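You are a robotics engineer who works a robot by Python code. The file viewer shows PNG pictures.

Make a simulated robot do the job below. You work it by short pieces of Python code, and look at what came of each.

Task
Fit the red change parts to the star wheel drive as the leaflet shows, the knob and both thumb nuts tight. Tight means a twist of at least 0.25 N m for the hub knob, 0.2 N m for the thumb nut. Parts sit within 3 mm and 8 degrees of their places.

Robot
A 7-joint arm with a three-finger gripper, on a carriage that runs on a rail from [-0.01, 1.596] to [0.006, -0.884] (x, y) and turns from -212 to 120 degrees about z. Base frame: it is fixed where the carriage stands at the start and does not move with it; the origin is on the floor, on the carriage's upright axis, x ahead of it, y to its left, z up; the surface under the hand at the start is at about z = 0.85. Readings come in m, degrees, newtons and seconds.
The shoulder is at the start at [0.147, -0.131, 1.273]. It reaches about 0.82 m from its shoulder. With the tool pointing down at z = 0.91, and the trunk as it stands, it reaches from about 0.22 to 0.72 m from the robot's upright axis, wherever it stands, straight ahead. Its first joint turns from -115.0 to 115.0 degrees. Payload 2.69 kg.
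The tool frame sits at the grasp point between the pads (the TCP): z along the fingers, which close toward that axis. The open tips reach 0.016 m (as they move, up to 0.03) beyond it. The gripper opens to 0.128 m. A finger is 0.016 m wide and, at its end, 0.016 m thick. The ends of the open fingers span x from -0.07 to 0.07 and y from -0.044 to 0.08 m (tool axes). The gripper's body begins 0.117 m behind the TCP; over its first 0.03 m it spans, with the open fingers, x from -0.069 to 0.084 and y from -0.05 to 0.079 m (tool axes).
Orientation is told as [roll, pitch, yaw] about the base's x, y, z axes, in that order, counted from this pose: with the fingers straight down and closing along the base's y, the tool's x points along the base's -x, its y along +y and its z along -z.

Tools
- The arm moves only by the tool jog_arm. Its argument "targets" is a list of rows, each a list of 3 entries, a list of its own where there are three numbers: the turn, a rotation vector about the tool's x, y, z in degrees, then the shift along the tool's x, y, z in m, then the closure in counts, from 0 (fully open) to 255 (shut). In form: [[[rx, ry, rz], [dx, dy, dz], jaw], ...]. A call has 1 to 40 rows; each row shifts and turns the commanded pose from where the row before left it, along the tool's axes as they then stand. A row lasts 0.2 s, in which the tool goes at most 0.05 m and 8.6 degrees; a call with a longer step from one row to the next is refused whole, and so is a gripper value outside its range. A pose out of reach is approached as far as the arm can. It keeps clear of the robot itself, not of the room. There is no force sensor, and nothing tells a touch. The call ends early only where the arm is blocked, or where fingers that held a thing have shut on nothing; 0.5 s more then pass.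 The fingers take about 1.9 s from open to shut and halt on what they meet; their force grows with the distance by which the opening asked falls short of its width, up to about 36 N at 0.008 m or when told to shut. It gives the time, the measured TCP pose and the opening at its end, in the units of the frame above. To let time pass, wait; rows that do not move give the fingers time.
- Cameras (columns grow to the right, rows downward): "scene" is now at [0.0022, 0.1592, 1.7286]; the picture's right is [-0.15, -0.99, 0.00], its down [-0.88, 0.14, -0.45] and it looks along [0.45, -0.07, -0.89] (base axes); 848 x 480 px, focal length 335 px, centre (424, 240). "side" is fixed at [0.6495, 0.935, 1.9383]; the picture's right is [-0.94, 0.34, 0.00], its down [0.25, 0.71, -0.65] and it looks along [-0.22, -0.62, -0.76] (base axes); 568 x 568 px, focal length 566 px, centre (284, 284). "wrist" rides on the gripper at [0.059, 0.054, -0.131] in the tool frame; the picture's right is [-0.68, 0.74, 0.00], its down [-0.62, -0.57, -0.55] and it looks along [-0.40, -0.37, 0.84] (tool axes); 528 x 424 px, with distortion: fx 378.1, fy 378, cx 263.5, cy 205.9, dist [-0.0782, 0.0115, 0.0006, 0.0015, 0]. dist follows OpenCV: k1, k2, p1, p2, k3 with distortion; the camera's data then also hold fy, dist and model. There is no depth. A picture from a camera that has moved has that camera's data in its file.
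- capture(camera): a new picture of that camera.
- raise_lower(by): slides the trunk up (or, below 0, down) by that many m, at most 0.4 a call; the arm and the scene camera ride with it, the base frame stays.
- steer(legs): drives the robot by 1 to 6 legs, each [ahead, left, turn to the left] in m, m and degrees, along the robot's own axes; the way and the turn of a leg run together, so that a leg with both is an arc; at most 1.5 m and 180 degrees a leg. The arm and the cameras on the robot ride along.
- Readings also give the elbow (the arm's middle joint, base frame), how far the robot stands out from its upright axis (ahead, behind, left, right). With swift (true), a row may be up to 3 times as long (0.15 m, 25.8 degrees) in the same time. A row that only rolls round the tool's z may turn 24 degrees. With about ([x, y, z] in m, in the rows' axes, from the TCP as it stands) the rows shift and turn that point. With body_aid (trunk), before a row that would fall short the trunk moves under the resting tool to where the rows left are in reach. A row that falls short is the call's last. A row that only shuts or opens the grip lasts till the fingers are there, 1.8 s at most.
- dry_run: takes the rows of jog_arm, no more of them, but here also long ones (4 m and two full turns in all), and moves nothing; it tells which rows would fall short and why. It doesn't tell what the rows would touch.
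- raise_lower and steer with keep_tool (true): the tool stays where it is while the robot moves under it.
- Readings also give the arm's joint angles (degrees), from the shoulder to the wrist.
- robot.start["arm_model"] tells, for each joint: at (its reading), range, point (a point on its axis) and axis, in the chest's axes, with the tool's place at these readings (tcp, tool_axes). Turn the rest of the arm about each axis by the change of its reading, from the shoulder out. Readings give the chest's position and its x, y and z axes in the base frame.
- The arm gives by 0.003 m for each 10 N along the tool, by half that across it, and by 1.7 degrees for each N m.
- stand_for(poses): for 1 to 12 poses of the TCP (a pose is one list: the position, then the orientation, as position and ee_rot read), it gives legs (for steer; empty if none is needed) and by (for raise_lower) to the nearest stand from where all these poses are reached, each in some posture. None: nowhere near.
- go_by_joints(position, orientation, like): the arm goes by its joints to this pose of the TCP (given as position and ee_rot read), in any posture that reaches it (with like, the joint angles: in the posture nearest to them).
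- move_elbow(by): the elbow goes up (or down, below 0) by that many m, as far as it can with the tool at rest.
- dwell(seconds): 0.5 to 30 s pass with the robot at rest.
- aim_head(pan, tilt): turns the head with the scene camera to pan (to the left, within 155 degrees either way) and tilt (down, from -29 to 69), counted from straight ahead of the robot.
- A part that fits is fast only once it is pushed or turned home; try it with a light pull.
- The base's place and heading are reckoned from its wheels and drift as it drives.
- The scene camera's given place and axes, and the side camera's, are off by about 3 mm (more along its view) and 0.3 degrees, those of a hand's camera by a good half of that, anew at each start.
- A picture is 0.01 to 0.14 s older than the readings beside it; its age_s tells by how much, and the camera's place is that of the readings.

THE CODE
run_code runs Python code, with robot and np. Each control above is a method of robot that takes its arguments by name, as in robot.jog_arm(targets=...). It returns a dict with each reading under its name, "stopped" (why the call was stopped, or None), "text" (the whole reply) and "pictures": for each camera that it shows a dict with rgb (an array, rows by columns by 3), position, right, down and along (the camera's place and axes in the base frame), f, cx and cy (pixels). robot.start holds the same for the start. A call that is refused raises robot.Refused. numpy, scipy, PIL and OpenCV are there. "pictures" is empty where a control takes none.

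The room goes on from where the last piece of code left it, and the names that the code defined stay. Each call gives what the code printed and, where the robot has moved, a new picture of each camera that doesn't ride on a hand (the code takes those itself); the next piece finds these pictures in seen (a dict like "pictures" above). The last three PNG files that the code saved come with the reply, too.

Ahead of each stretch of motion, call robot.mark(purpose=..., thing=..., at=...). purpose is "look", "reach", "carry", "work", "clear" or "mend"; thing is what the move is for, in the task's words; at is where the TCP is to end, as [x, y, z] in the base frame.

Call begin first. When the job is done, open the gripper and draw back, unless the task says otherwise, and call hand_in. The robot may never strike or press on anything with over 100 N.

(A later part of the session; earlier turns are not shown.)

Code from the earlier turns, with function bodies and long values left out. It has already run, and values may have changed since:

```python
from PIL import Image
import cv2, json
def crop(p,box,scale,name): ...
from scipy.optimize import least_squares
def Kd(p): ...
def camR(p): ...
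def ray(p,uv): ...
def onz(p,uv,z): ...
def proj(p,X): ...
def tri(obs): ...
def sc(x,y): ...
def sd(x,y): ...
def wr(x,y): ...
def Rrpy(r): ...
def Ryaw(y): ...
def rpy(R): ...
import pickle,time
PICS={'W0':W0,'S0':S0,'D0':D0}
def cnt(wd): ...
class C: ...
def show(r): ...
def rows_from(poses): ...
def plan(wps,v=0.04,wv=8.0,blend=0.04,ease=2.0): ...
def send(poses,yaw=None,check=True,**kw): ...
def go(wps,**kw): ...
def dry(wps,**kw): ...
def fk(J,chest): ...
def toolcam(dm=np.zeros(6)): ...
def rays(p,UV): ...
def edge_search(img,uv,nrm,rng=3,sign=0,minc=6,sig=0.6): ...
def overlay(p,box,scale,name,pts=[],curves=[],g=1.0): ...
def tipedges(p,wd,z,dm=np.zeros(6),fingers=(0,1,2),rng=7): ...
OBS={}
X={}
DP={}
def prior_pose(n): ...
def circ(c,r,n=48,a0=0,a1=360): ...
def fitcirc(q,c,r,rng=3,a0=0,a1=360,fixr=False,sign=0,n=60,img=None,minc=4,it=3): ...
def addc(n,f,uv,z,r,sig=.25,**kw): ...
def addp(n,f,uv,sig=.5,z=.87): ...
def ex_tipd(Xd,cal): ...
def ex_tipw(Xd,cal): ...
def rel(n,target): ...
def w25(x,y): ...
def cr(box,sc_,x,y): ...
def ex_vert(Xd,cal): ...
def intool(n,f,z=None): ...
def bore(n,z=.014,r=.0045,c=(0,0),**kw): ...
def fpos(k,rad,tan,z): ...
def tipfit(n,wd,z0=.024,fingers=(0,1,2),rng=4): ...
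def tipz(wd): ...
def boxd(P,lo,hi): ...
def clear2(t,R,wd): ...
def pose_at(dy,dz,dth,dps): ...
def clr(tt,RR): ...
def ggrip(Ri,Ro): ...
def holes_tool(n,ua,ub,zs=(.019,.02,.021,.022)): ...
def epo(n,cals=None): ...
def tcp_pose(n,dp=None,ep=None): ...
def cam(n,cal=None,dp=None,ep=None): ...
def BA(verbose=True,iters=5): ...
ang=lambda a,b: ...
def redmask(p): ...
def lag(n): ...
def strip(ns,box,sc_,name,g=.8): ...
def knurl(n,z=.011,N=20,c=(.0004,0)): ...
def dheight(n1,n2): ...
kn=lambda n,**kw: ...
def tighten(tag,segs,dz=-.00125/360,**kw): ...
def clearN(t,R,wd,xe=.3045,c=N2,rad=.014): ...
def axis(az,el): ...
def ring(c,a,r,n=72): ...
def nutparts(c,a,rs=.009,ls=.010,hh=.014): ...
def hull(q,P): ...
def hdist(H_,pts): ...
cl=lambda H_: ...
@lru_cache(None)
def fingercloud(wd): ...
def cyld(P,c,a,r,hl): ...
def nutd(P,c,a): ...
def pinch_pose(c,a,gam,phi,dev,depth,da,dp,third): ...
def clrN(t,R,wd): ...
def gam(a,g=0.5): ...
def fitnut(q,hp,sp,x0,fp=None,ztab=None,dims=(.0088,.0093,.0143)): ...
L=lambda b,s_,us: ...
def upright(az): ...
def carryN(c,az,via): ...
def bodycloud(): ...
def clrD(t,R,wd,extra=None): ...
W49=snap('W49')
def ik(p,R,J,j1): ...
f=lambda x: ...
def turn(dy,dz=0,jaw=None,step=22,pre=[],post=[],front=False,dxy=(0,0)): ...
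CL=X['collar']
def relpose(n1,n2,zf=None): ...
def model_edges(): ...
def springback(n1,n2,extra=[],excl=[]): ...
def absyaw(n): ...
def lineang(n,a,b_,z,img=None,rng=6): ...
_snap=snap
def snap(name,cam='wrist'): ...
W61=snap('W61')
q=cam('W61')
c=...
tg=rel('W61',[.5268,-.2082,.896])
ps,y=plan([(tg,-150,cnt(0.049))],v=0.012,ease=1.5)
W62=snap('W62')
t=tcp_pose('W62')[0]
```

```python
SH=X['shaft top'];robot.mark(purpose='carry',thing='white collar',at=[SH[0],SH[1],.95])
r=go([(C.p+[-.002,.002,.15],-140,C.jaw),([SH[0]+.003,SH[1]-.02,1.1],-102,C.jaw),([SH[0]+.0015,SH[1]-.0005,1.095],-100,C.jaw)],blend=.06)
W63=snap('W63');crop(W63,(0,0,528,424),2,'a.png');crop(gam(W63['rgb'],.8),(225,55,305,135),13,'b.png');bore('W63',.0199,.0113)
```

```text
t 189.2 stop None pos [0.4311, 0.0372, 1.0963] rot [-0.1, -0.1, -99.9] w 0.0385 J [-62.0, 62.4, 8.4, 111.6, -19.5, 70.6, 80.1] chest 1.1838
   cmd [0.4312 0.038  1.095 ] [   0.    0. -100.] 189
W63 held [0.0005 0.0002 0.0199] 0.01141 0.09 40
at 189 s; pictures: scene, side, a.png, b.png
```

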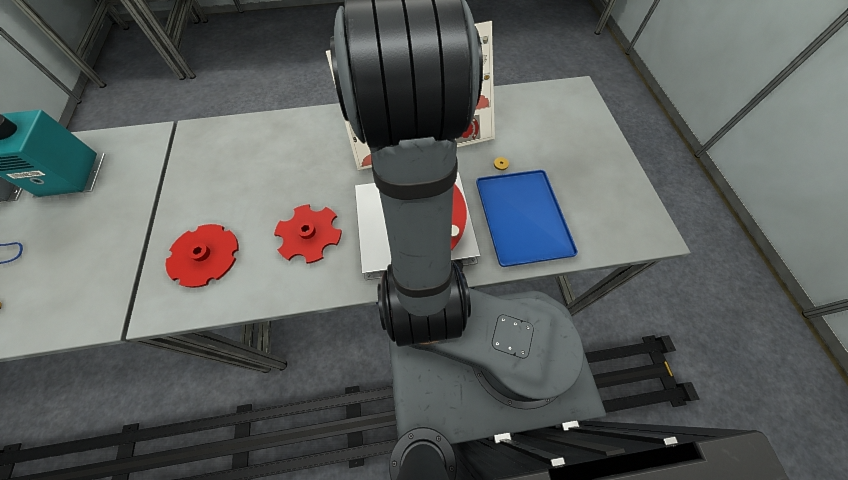

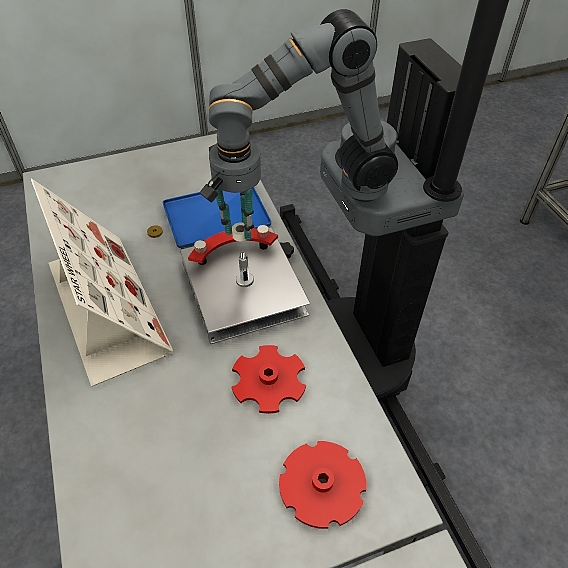

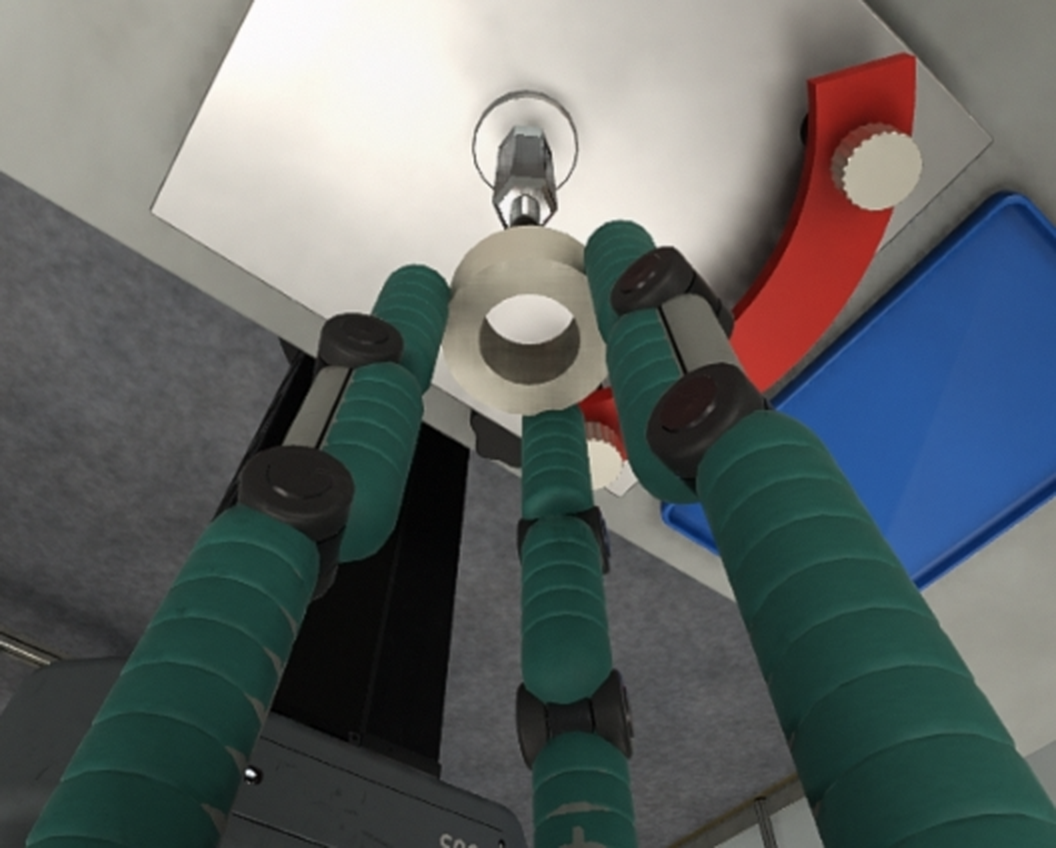

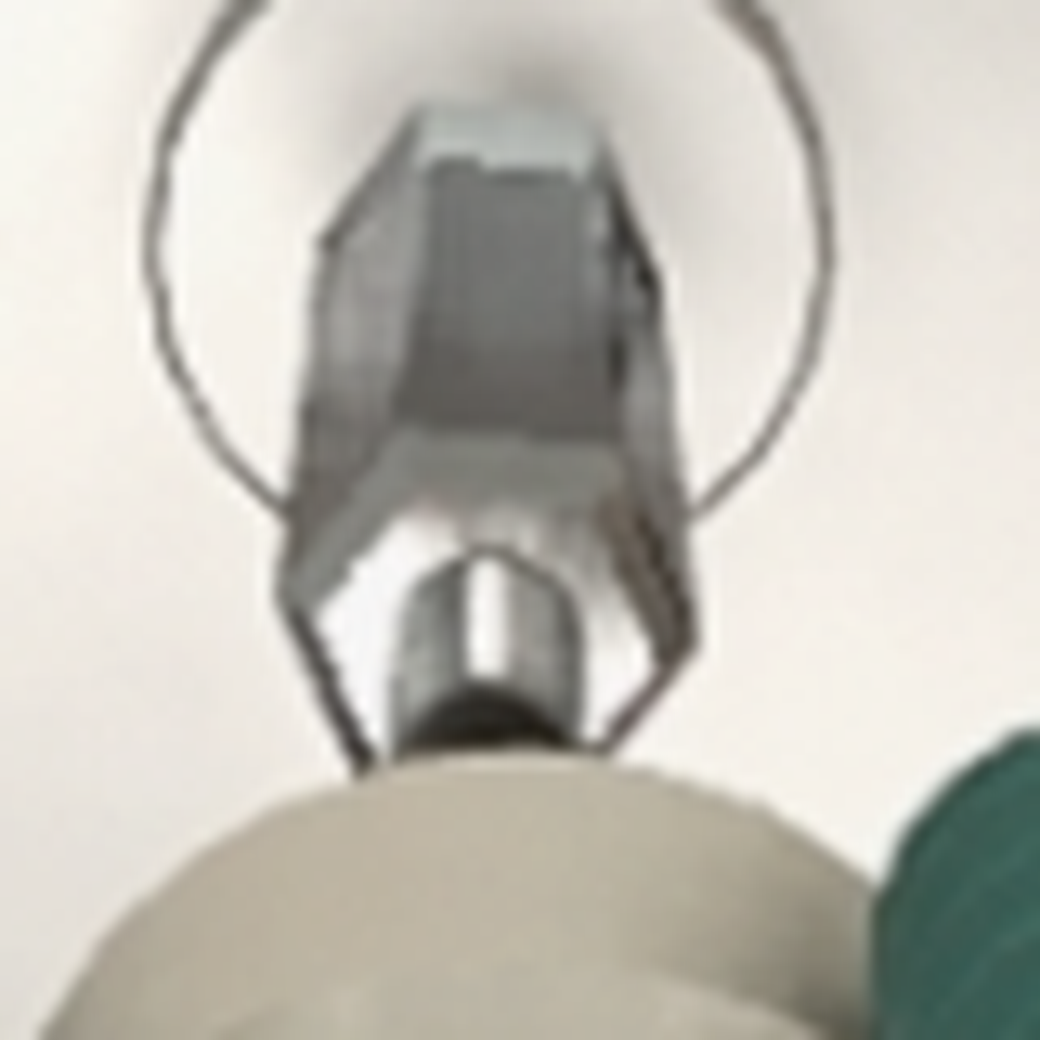

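```python
overlay(cam('W63'),(0,0,528,424),2,'a.png')
overlay(cam('W63'),(225,55,305,135),13,'b.png',g=.8)
```

```text
at 189 s; pictures: a.png, b.png
```

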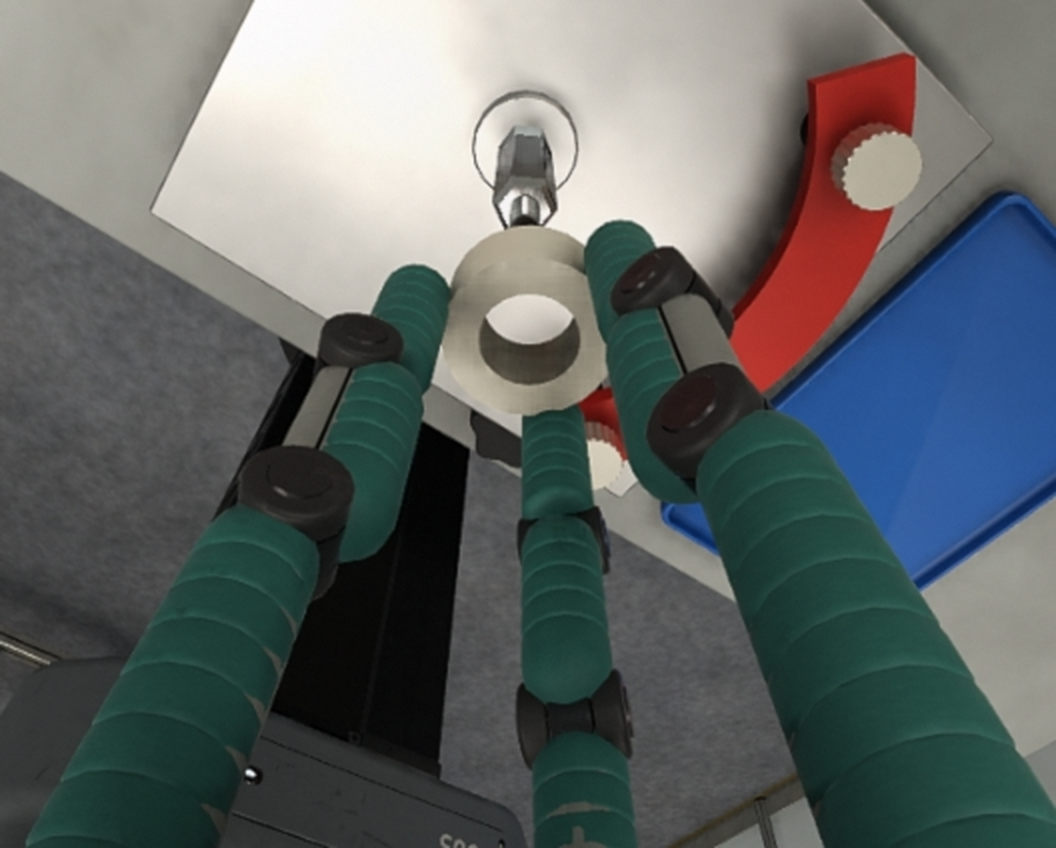

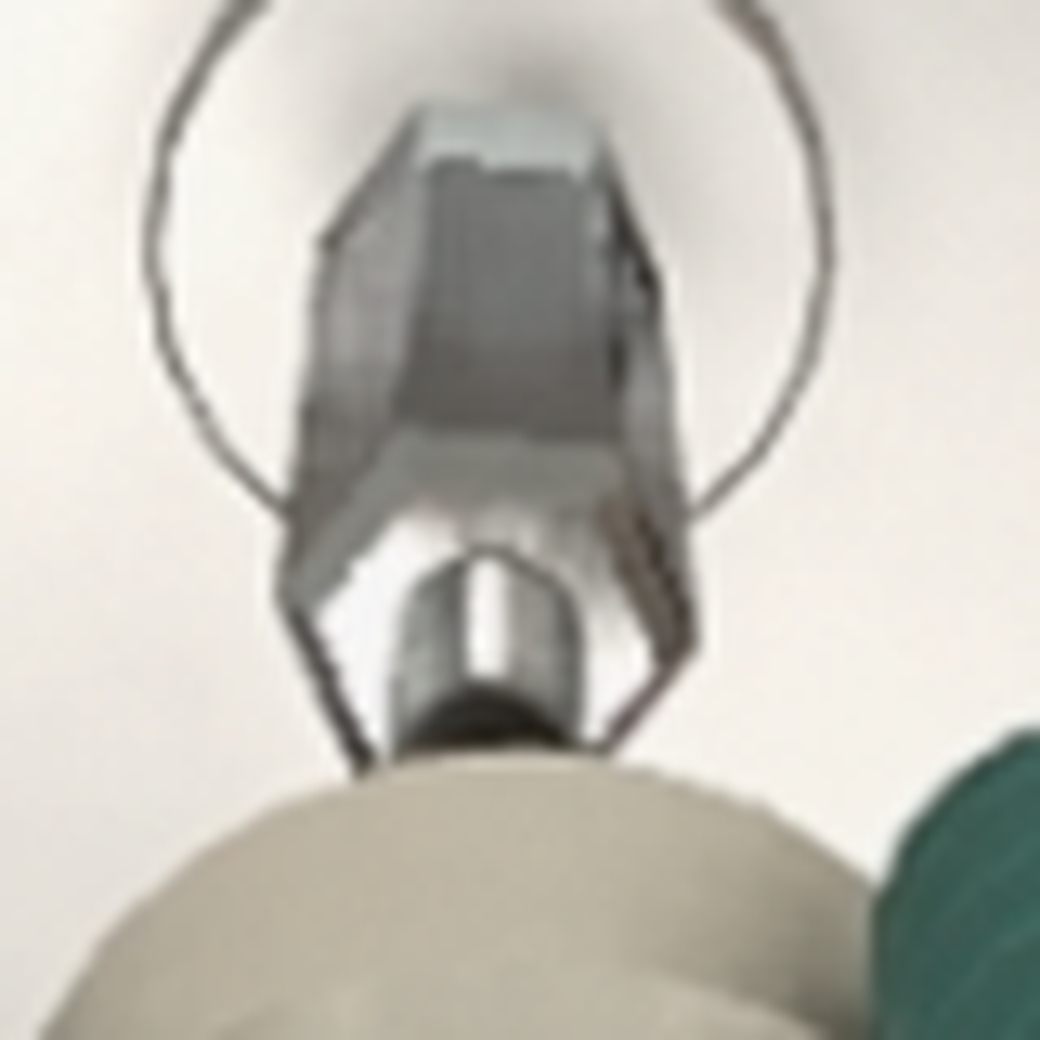

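```python
addp('W63','c near left',wr(152,210));addp('W63','c far right',wr(992,141))
e=addc('W63','shaft base',None,.909,.021,rng=2,a0=-50,a1=170,sign=-1)
BA(['shaft base','shaft top'])
b63=(225,55);
H={'W63':[(L(b63,13,[(415,108),(597,125),(318,240),(660,290)]),0),(L(b63,13,[(392,430),(615,443),(277,595),(700,650)]),1)],
'W49':[(L((0,0),7,[(200,265),(375,113),(638,238),(697,498),(525,630)]),1),(L((0,0),7,[(218,300),(360,185),(568,285),(620,500),(480,600)]),2)],
'W55':[(L((0,135),7,[(480,260),(595,318),(625,415)]),0),(L((0,135),7,[(27,778),(180,850),(228,968)]),1)]}
def hexp(c,r,a,z): return np.array([[c[0]+r*np.cos(np.radians(a+60*k)),c[1]+r*np.sin(np.radians(a+60*k)),z] for k in range(7)])
def hres(x):
    out=[]
    for n,ls in H.items():
        q=cam(n)
        for uv,l in ls:
            P=proj(q,hexp(x[:2],[x[2],x[2],x[3]][l],x[4],x[5+l]))
            for u in uv:
                d=P-u;out+=list(d[np.linalg.norm(d,axis=1).argmin()])
    return np.array(out)
best=min((least_squares(hres,[.4297,.0385,.0105,.009,a,.909,.98,.985],x_scale=[1e-3]*4+[1]+[1e-3]*3,loss='soft_l1') for a in range(0,60,10)),key=lambda z:z.cost)
np.set_printoptions(precision=4,suppress=True);print(best.x,best.fun.round(1))
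print(tcp_pose('W63')[0])
```

```text
W63 shaft base [0.4295 0.0386 0.9092] r 0.0206 res 0.09 n 60
chi2 120.0 n 165
W [1.12 0.31 0.22] [ 0.143 -0.222 -0.029] sd [0.21 0.21 0.34]
E1 [-0.39 -0.63  0.01] [0.    0.    0.009] sd [0.33 0.52 0.1 ]
shaft base       [0.4293 0.0383 0.9107] [0.39 0.38 1.19] 3 {}
shaft top        [0.4294 0.0383 1.0032] [0.38 0.38 0.57] 4 {}
[ 0.4299  0.0382  0.0108  0.0086 61.22    0.9107  0.9813  0.9842] [ 0.9 -1.7  0.2 -1.5  0.7 -0.9  0.5 -1.9  1.2 -1.9  0.6 -1.1  0.5 -1.4  0.4 -2.2  0.3  0.2 -0.2 -0.  -1.3 -0.2 -0.4 -0.2 -0.1 -0.2  0.1  0.9 -0.4 -0.2 -0.5
 -0.4  0.1 -0.9  0.4  0.3  0.8  2.1  1.   1.7  0.7  2.5  1.9  2.1  2.8  1.2  3.2  1.1]
[0.4294 0.0364 1.0969]
at 189 s; pictures: none, as the robot has not moved
```

```python
def hres2(x):
    out=[]
    for i,(n,ls) in enumerate(H.items()):
        q=cam(n)
        for uv,l in ls:
            P=proj(q,hexp(x[6+2*i:8+2*i],[x[0],x[0],x[1]][l],x[2],x[3+l]))
            for u in uv:
                d=P-u;out+=list(d[np.linalg.norm(d,axis=1).argmin()]/.4)
        out+=list((x[6+2*i:8+2*i]-[.4294,.0383])/(.0005 if n!='W55' else .002))
    return np.array(out)
z=least_squares(hres2,[.0108,.0086,61,.9107,.981,.985]+[.4294,.0383]*3,x_scale=[1e-3]*2+[1]+[1e-3]*9);print(z.x,z.fun.round(1))
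print(np.sqrt(np.diag(np.linalg.inv(z.jac.T@z.jac))))
print([k for k in OBS if k[1].startswith('shaft')])
print([n for n in PICS])
```

```text
[ 0.0108  0.0086 60.4745  0.9112  0.9824  0.9854  0.4289  0.0381  0.4292  0.0383  0.4309  0.0366] [ 1.2 -1.2 -0.7 -0.4  0.3  0.3 -0.4 -1.4  1.5 -0.3 -0.1  2.1 -0.6  0.4 -1.  -0.6 -1.1 -0.4  0.8 -1.   0.9 -0.9 -1.5  0.1 -0.1  0.9 -0.8  0.2  0.4  1.5  0.1
 -0.6 -0.4  0.   0.2 -1.2  0.2  1.2 -0.4  0.1 -0.6 -0.5  0.2 -1.1 -1.2  1.3 -1.5  0.9  1.1 -0.5  1.7 -0.2  0.7 -0.8]
[0.0001 0.0001 0.2045 0.001  0.0006 0.0006 0.0002 0.0002 0.0004 0.     0.0002 0.0008]
[('S0', 'shaft top'), ('D0', 'shaft top'), ('S0', 'shaft base'), ('D0', 'shaft base'), ('W49', 'shaft top'), ('W53', 'shaft top'), ('W63', 'shaft base')]
['W0', 'S0', 'D0', 'W1', 'S1', 'W2', 'D2', 'W2b', 'D1', 'W3', 'W4', 'S4', 'W5', 'W6', 'W7', 'W8', 'W9', 'D9', 'W10', 'W11', 'W12', 'D12', 'W13', 'W14', 'W15', 'W16', 'W16b', 'S16', 'D16', 'W17', 'W17b', 'S17', 'D17', 'W18', 'S18', 'W19', 'W20', 'W21', 'W22', 'W23', 'W24', 'D24', 'W25', 'W26', 'W27', 'W28', 'W29', 'W30', 'W31', 'W32_0', 'W32_1', 'W33', 'W34', 'W34_0', 'W34_1', 'W34_2', 'W34_3', 'W35', 'W35_0', 'W35_1', 'W36', 'W37', 'W38', 'W39', 'W40', 'W41', 'S41', 'D41', 'W42', 'W43', 'W44', 'W45', 'W46', 'W47', 'W48', 'W49', 'W50', 'W51', 'W52', 'W53', 'W54', 'W55', 'W56_0', 'W57_0', 'W56_1', 'W57_1', 'W56_2', 'W57_2', 'W58', 'W58_0', 'W58_1', 'W58_2', 'W59', 'W60', 'W61', 'W62', 'W63']
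at 189 s; pictures: none, as the robot has not moved
```

```python
c,_=bore('W63',.0199,.0113,rng=3,sign=1)
t,R=tcp_pose('W63');off=R@np.array([c[0],c[1],.04]);print(off)
tg=rel('W63',np.array([.4291,.0382,.9905])-off);print(tg)
robot.mark(purpose='carry',thing='white collar',at=[float(tg[0]),float(tg[1]),.95])
go([(tg,-100,189)],v=.025)
snap('W64');lag('W64')
q=cam('W64')
overlay(q,(190,60,340,220),6,'a.png',curves=[proj(q,circ([.4292,.0382,.911],.0205)),proj(q,hexp([.4291,.0382],.0107,.5,.911)),proj(q,hexp([.4291,.0382],.0107,.5,.9824)),proj(q,circ([.4291,.0382,1.003],.005))],g=.9)
```

```text
W63 held [0.0005 0.0002 0.0199] 0.0114 0.07 40
[ 0.0002  0.0004 -0.04  ]
[0.4307 0.0393 1.0286]
t 190.6 stop None pos [0.4292, 0.0383, 1.0297] rot [0.0, 0.0, -100.0] w 0.0385 J [-68.8, 70.5, 17.5, 117.0, -14.0, 52.9, 84.3] chest 1.1845
   cmd [0.4307 0.0393 1.0286] [   0.    0. -100.] 189
W64 tcp [0.4279 0.0379 1.0301] off mm [-2.8 -1.4  1.5] lag [-0.   -0.04  0.04]
at 191 s; pictures: scene, side, a.png
```

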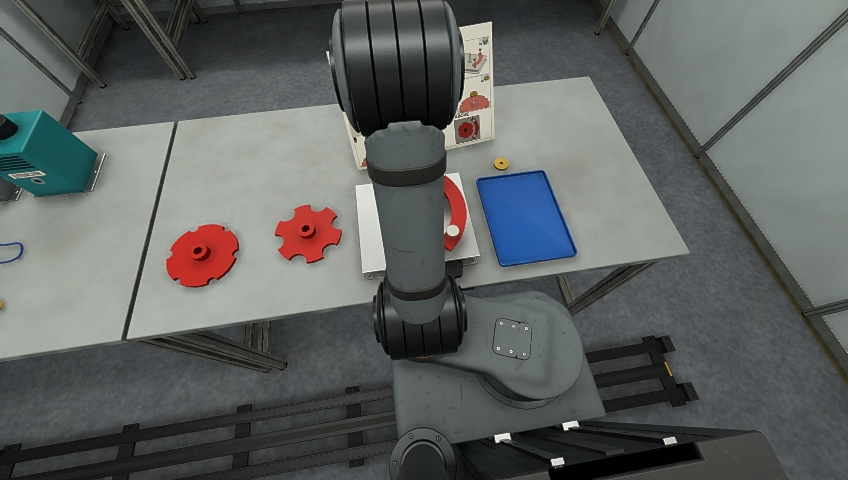

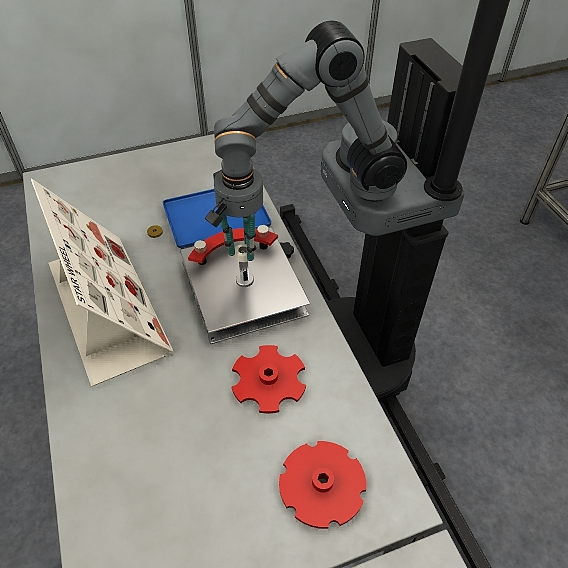

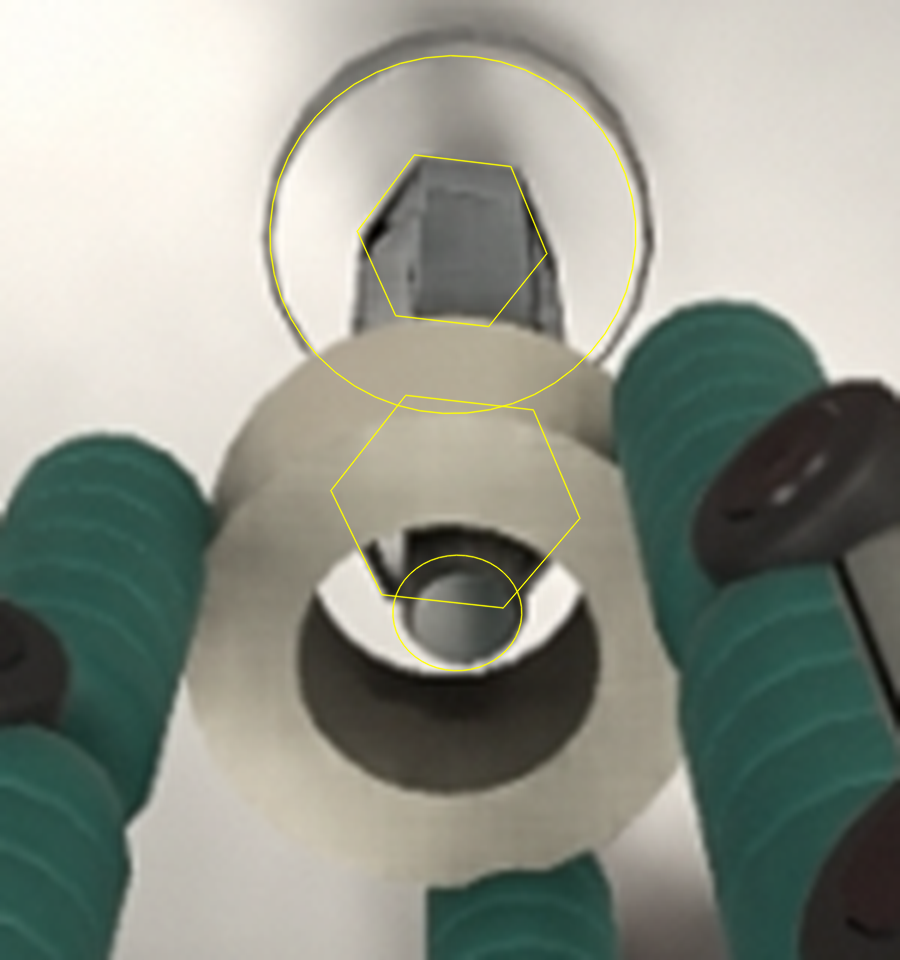

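```python
e=addc('W64','shaft base',None,.909,.021,rng=2.5,a0=-50,a1=140,sign=-1)
addp('W64','shaft top',cr((190,60),6,461,618),sig=.4)
BA(['shaft base','shaft top'])
c,_=bore('W64',.0199,.0113,rng=3,sign=1)
t,R=tcp_pose('W64');print(t,R.T@(X['shaft top']-t),R.T@(X['shaft base']-t))
q=cam('W64')
P=np.array([onz(q,u,.911) for u in L((190,60),6,[(420,158),(515,168),(362,235),(553,258)])]);print(P,(P[2]+P[3])/2,np.linalg.norm(P[2]-P[3])/2)
overlay(q,(0,0,528,424),2,'a.png',curves=[proj(q,circ(X['shaft base'],.0205)),proj(q,hexp(X['shaft base'],.0107,.5,.911)),proj(q,circ(X['shaft top'],.004))],pts=[proj(q,X[k]) for k in ['c near left','c near right']],g=.9)
```

```text
W64 shaft base [0.4293 0.0375 0.9107] r 0.0207 res 0.10 n 51
chi2 123.6 n 169
W [1.11 0.35 0.19] [ 0.152 -0.213 -0.024] sd [0.21 0.21 0.34]
E1 [-0.42 -0.64  0.01] [0.    0.    0.011] sd [0.32 0.52 0.1 ]
shaft base       [0.4293 0.0381 0.9109] [0.36 0.35 0.86] 4 {}
shaft top        [0.4293 0.0382 1.0033] [0.36 0.34 0.49] 5 {}
W64 held [0.0005 0.0002 0.0199] 0.01142 0.1 50
[0.428  0.0383 1.03  ] [0.0001 0.0013 0.0267] [-0.      0.0013  0.1192]
[[0.4345 0.0473 0.911 ]
 [0.44   0.0383 0.911 ]
 [0.4237 0.0472 0.911 ]
 [0.4346 0.0286 0.911 ]] [0.4291 0.0379 0.911 ] 0.010795895014827629
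at 191 s; pictures: a.png
```

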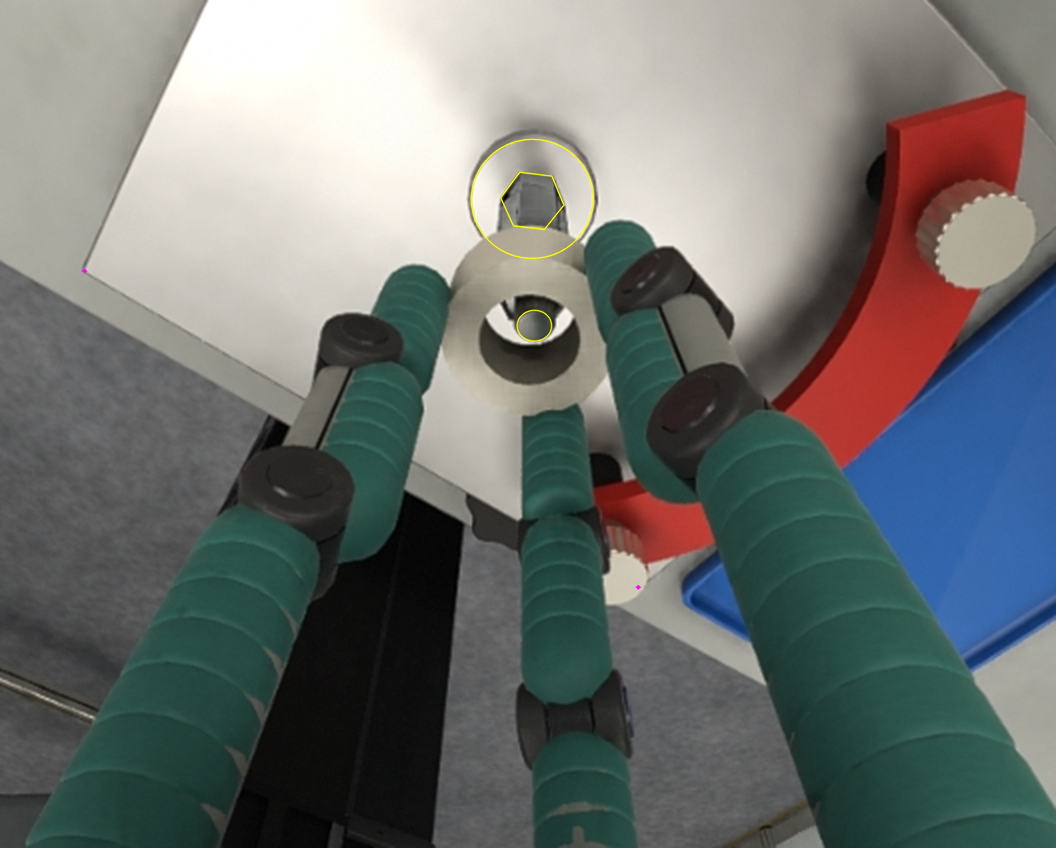

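```python
off=R@np.array([c[0],c[1],.04]);S=np.array([.4293,.0381])
a=rel('W64',np.r_[S,.9865]-off);b=rel('W64',np.r_[S,.978]-off);d=rel('W64',np.r_[S,.9102]-off);print(a,b,d)
ps=[(a,C.R,189),((a+b)/2,C.R,189),(b,C.R,189)]+[(b+(d-b)*f,C.R,189) for f in (.1,.27,.48,.68,.85,.95,1)]
send(ps)
snap('W65');lag('W65');bore('W65',.0199,.02,rng=3,sign=0,a0=0,a1=360)
q=cam('W65');overlay(q,(130,60,400,280),4,'a.png',curves=[proj(q,circ(X['shaft top'],.004))],g=.9)
```

```text
[0.4318 0.0386 1.0251] [0.4318 0.0386 1.0166] [0.4318 0.0386 0.9488]
t 192.8 stop None pos [0.4304, 0.0394, 0.9517] rot [-0.1, 0.0, -99.9] w 0.0385 J [-70.9, 72.8, 29.8, 120.6, -8.7, 34.2, 89.2] chest 1.1847
   cmd [0.4318 0.0386 0.9488] [   0.    0. -100.] 189
W65 tcp [0.4297 0.0386 0.952 ] off mm [-2.1  0.   3.2] lag [ 0.02 -0.04  0.12]
W65 held [0.0005 0.0003 0.0199] 0.01992 0.14 29
at 193 s; pictures: scene, side, a.png
```

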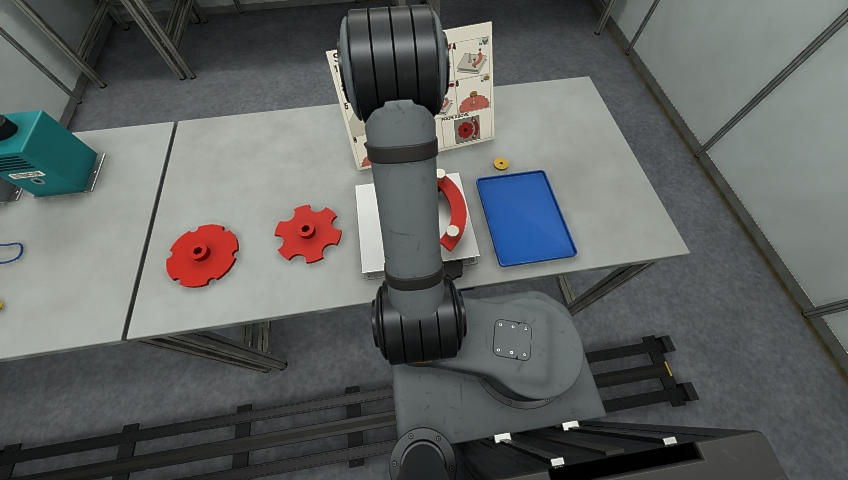

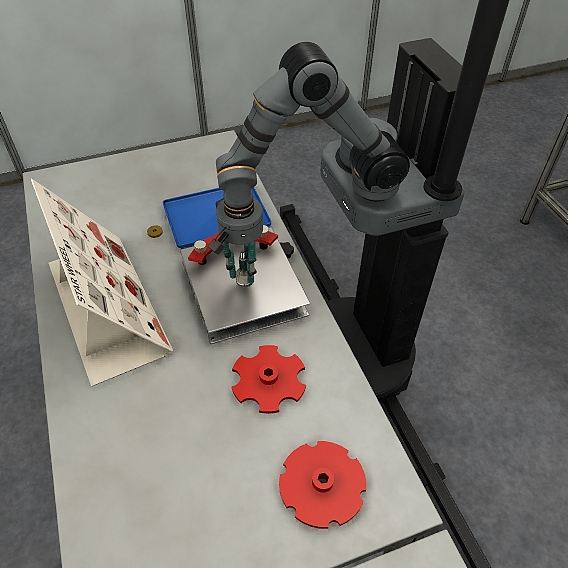

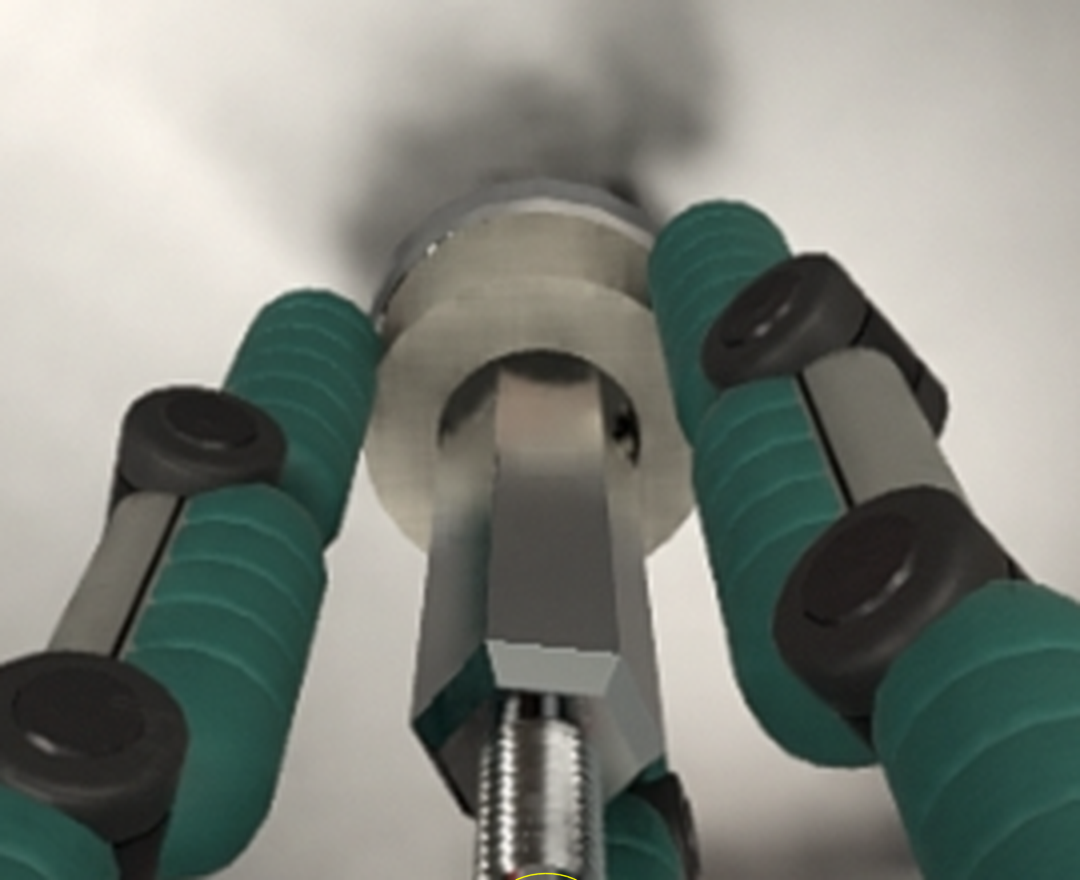

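```python
snap('S65','scene');snap('D65','side')
crop(PICS['D65'],(220,335,380,535),5,'a.png')
crop(PICS['S65'],(155,195,355,295),6,'b.png')
crop(PICS['S0'],(300,10,540,200),5,'c.png')
```

```text
at 193 s; pictures: a.png, b.png, c.png
```

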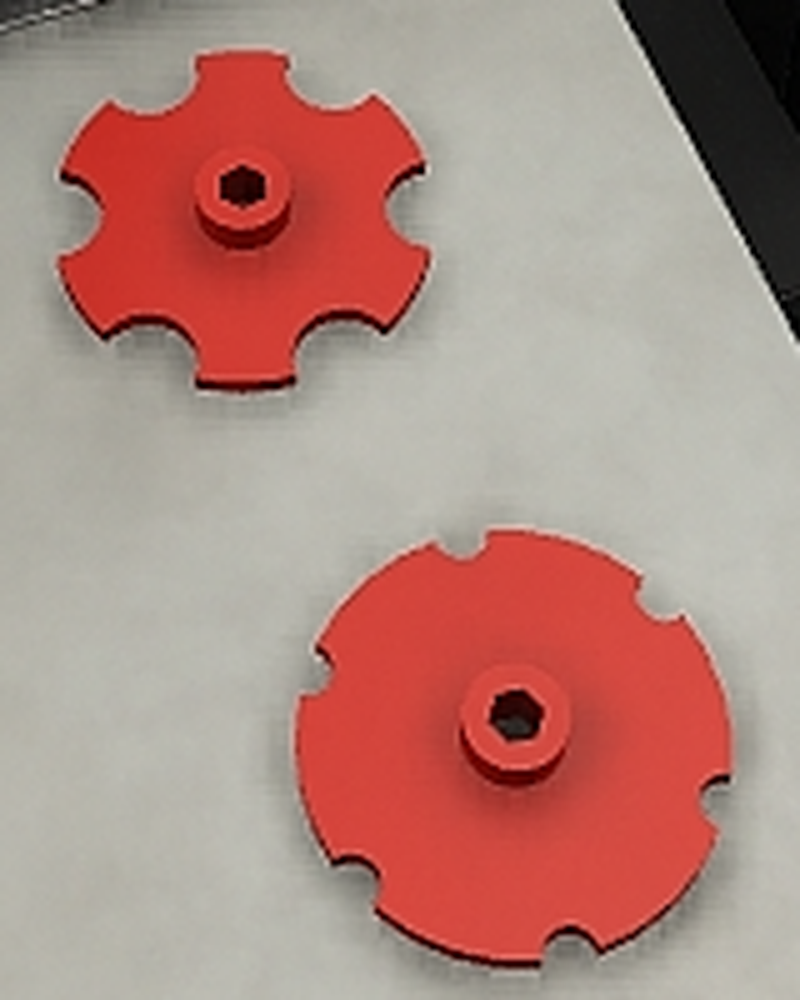

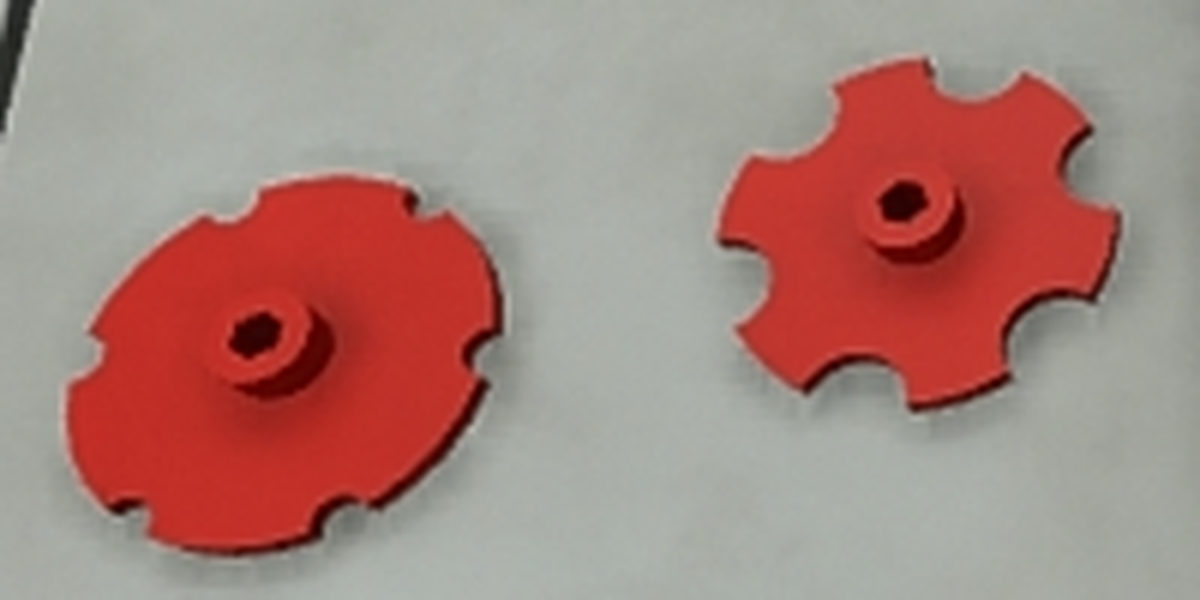

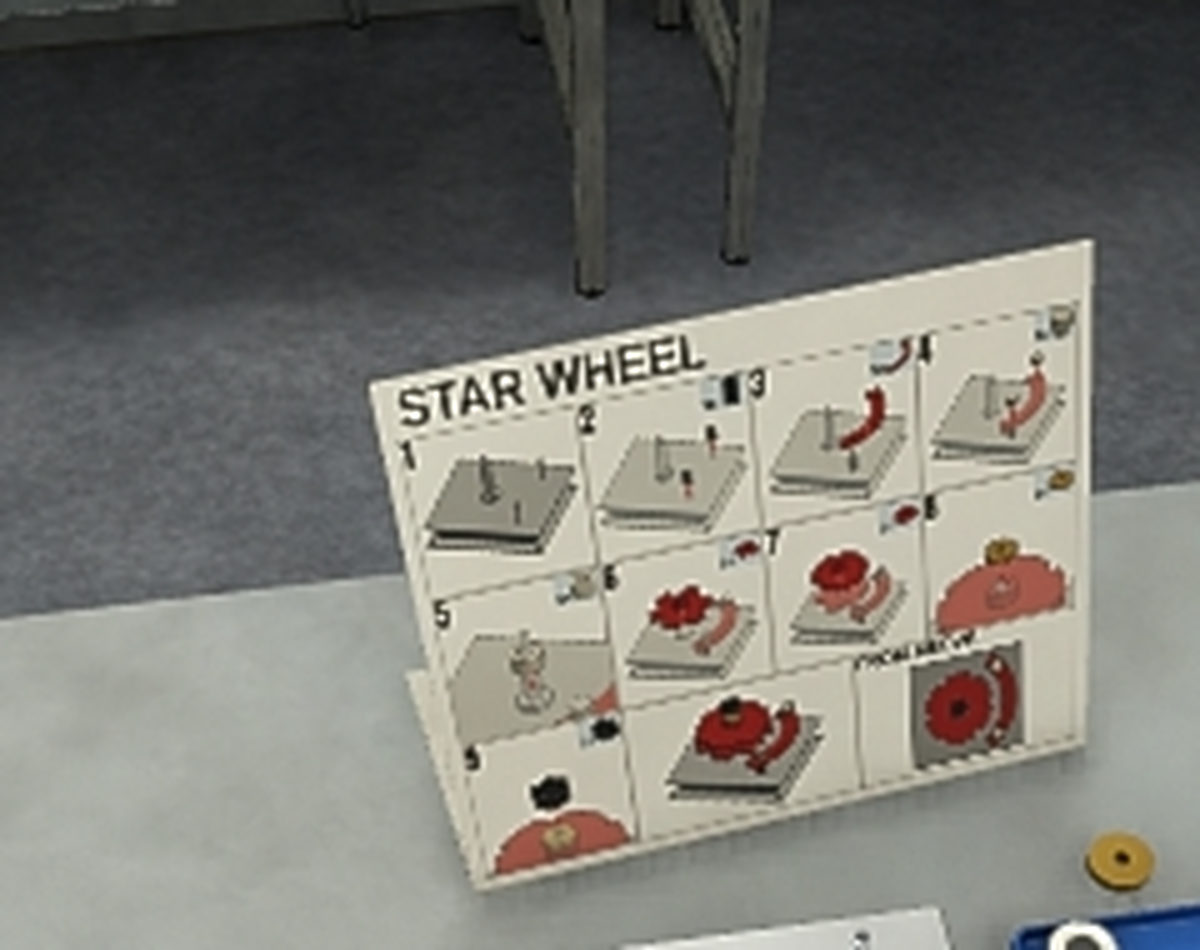

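```python
WH={1:{'D65':L((220,335),5,[(196,57),(289,55),(375,93),(427,163),(431,249),(387,326),(297,377),(196,379),(104,331),(57,257),(61,169),(109,98)]),
'S65':L((155,195),6,[(833,88),(925,56),(1022,70),(1088,122),(1117,208),(1093,294),(1008,374),(908,403),(802,389),(735,330),(717,240),(752,157)])},
2:{'D65':L((220,335),5,[(437,540),(487,531),(643,577),(682,614),(731,773),(718,829),(602,947),(541,960),(376,905),(332,860),(300,697),(317,646)]),
'S65':L((155,195),6,[(207,215),(260,190),(408,187),(445,210),(497,324),(482,378),(372,500),(312,530),(150,535),(107,503),(68,383),(88,331)])}}
def whp(x,z): 
    a=np.radians([x[3]+60*k+s*x[4] for k in range(6) for s in(-1,1)]);return np.c_[x[0]+x[2]*np.cos(a),x[1]+x[2]*np.sin(a),0*a+z]
def whfit(q,uv,z,c0,h0):
    def f(x):
        P=proj(q,whp(x,z));d=P[None]-uv[:,None];return d[np.arange(len(uv)),np.linalg.norm(d,axis=2).argmin(1)].ravel()
    b=min((least_squares(f,[c0[0],c0[1],.083,a,h0],x_scale=[1e-3]*3+[1,1]) for a in range(0,60,10)),key=lambda z:z.cost+abs(z.x[4]-h0)*.01);return b.x,b.fun.std()
for k,h0 in((1,13),(2,7)):
    for n,uv in WH[k].items(): print(k,n,*whfit(cam(n),uv,.861,X['wheel%d top'%k],h0))
for n,u in(('D65',cr((220,335),5,243,187)),('S65',cr((155,195),6,902,201)),('D65',cr((220,335),5,516,715)),('S65',cr((155,195),6,256,335))): print(n,onz(cam(n),u,.880))
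print(onz(cam('D65'),cr((220,335),5,387,208),.861)-X['wheel1 top'])
```

```text
1 D65 [ 0.4534  0.2919  0.0852 11.915  14.6032] 0.15599247782204048
1 S65 [ 0.4532  0.2914  0.0849 12.4064 14.2438] 0.23393984232591564
2 D65 [ 0.4303  0.5511  0.0847 22.5828  7.542 ] 0.2404627571392198
2 S65 [ 0.4307  0.5509  0.0847 22.8532  8.0564] 0.33091655305499135
D65 [0.4537 0.2923 0.88  ]
S65 [0.4539 0.292  0.88  ]
D65 [0.4304 0.5511 0.88  ]
S65 [0.43   0.5511 0.88  ]
[-0.0605  0.0207 -0.0187]
at 193 s; pictures: none, as the robot has not moved
```

```python
K0=np.array([.2885,-.055,.875]);tiles=[];nm=[]
for n in PICS:
    try:q=cam(n)
    except Exception as e: continue
    d=(K0-q['position'])@q['along']
    if d<=0: continue
    u=proj(q,K0)[0];h,w_=q['rgb'].shape[:2]
    if 0<u[0]<w_ and 0<u[1]<h and d/np.linalg.norm(K0-q['position'])>.6:
        s=.05*q['f']/d
        im=Image.fromarray(gam(q['rgb'],.55)).transform((200,200),Image.EXTENT,(u[0]-s,u[1]-s,u[0]+s,u[1]+s),Image.BICUBIC);im=np.array(im);cv2.putText(im,n,(3,14),0,.5,(255,255,0),1);tiles.append(im);nm.append(n)
print(nm)
while len(tiles)%7:tiles.append(tiles[0]*0)
Image.fromarray(np.vstack([np.hstack(tiles[i:i+7]) for i in range(0,len(tiles),7)])).save('a.png')
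```

```text
['S0', 'D0', 'S1', 'D2', 'D1', 'S4', 'W9', 'D9', 'W10', 'W11', 'W12', 'D12', 'W13', 'W14', 'W15', 'S16', 'D16', 'S17', 'D17', 'S18', 'W21', 'W22', 'W23', 'D24', 'W26', 'W27', 'W28', 'W29', 'W30', 'W31', 'W33', 'W34', 'W34_2', 'W34_3', 'W35', 'W36', 'W37', 'W38', 'S41', 'D41', 'W53', 'W54', 'W55', 'W56_0', 'W57_0', 'W56_1', 'W57_1', 'W56_2', 'W57_2', 'W58', 'W58_0', 'W58_1', 'W58_2', 'W59', 'W60', 'W61', 'W63', 'W64', 'W65', 'S65', 'D65']
at 193 s; pictures: a.png
```

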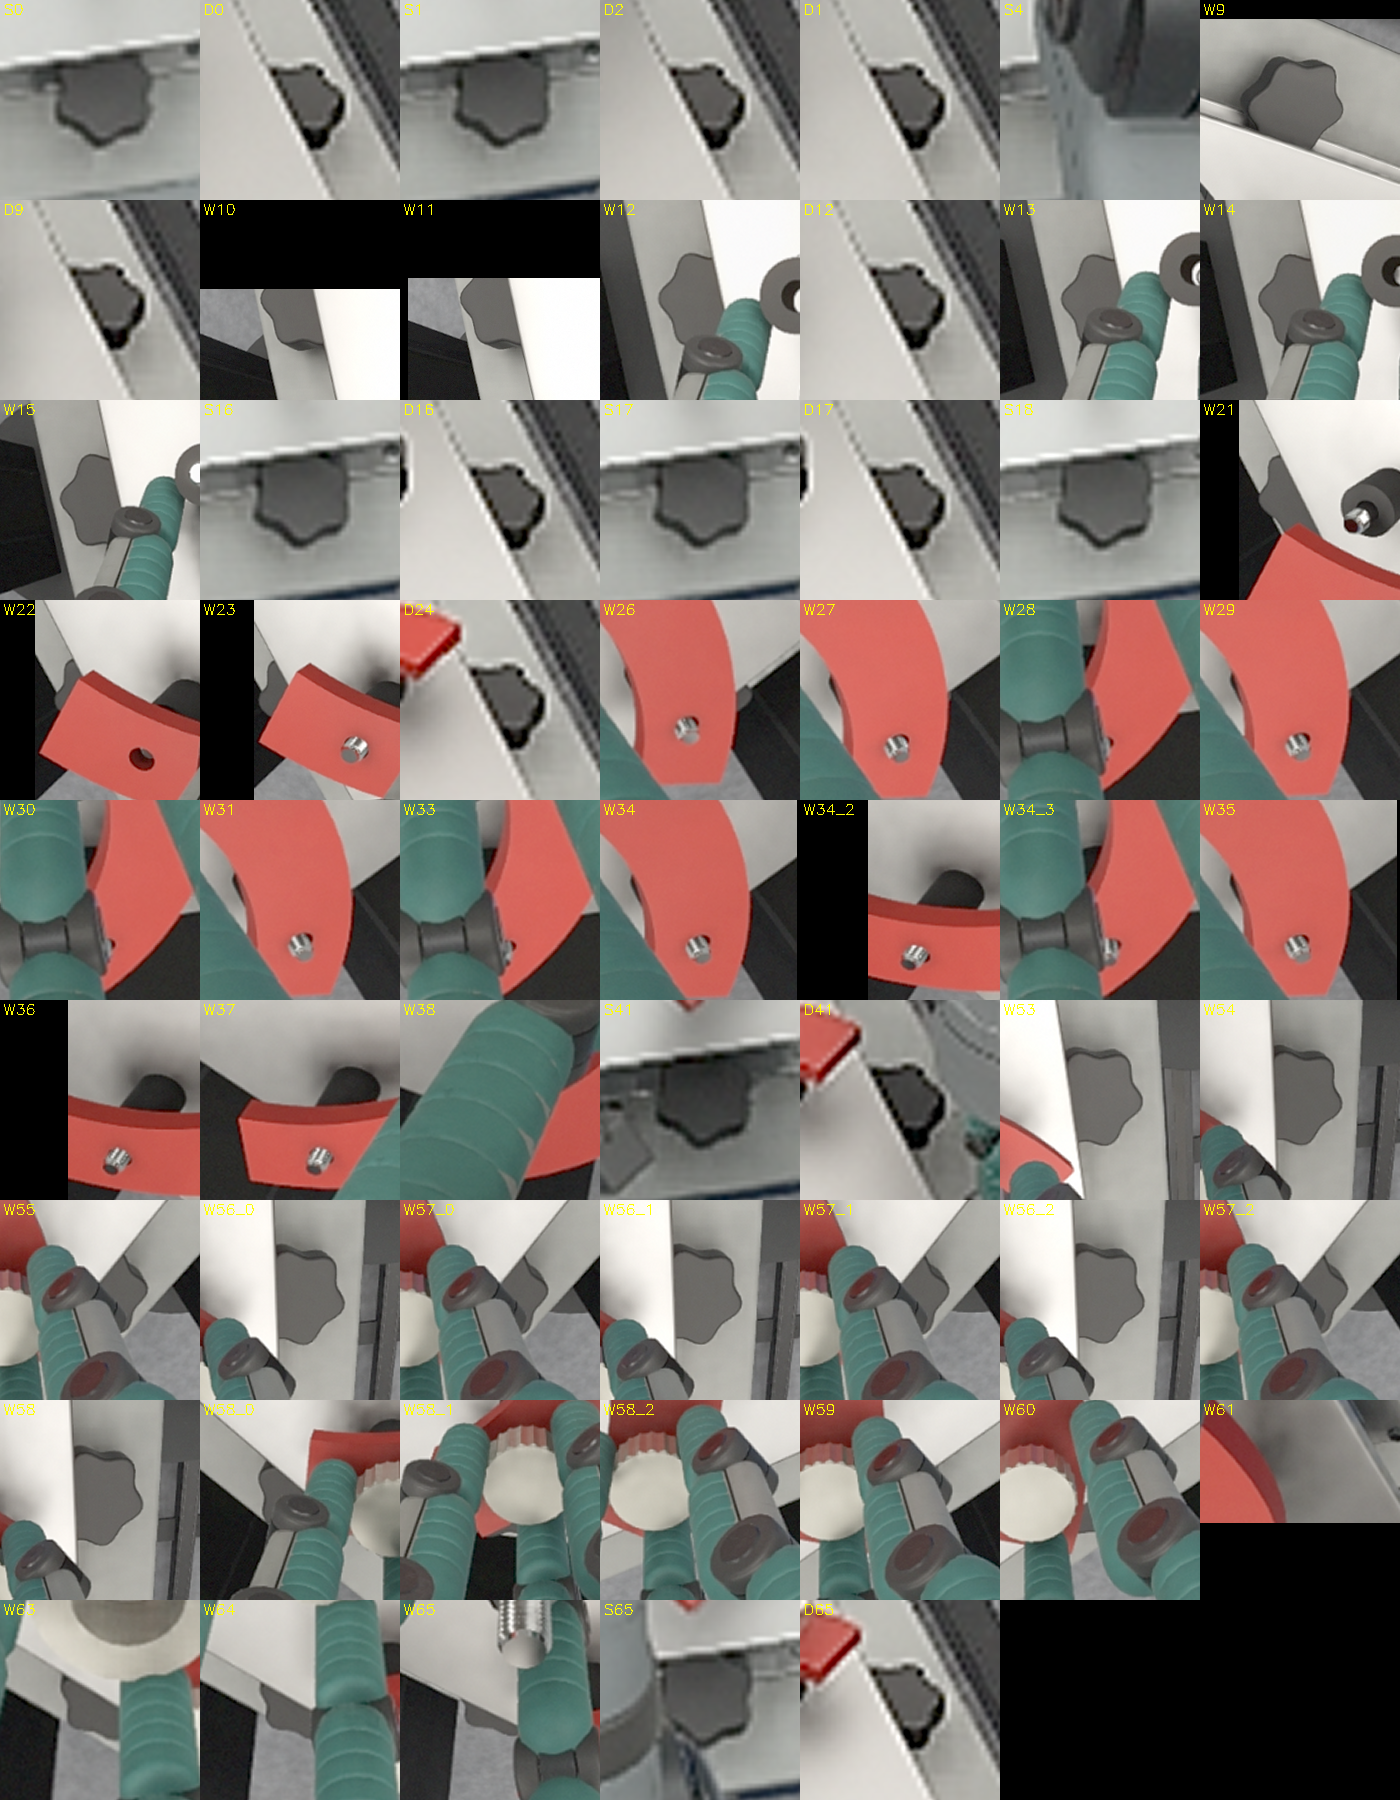

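```python
def knob(x,z=None,n=120,a0=0,a1=360):
    a=np.radians(np.linspace(a0,a1,n));r=x[3]+x[4]*np.cos(6*(a-np.radians(x[5])))+x[6]*np.cos(12*(a-np.radians(x[5])));return np.c_[x[0]+r*np.cos(a),x[1]+r*np.sin(a),0*a+(x[2] if z is None else z)]
xk=np.array([.2885,-.055,.879,.0235,.002,0,0.])
def kview(ns,xk,name,extra=lambda q:[]):
    T=[]
    for n in ns:
        q=cam(n);u=proj(q,xk[:3])[0];s=int(.042*q['f']/((xk[:3]-q['position'])@q['along']));b=(int(u[0])-s,int(u[1])-s,int(u[0])+s,int(u[1])+s)
        overlay(q,b,480/(2*s),'t.png',curves=[proj(q,knob(xk))]+extra(q),g=.5);T.append(np.array(Image.open('t.png').resize((480,480))))
    os.remove('t.png')
    Image.fromarray(np.vstack([np.hstack(T[i:i+3]) for i in range(0,len(T),3)])).save(name)
import os
kview(['W9','W15','W53','W54','D0','S65'],xk,'a.png')
print({n:n in DP for n in ['W9','W15','W53','W54','W12']})
```

```text
{'W9': True, 'W15': True, 'W53': True, 'W54': False, 'W12': True}
at 193 s; pictures: a.png
```

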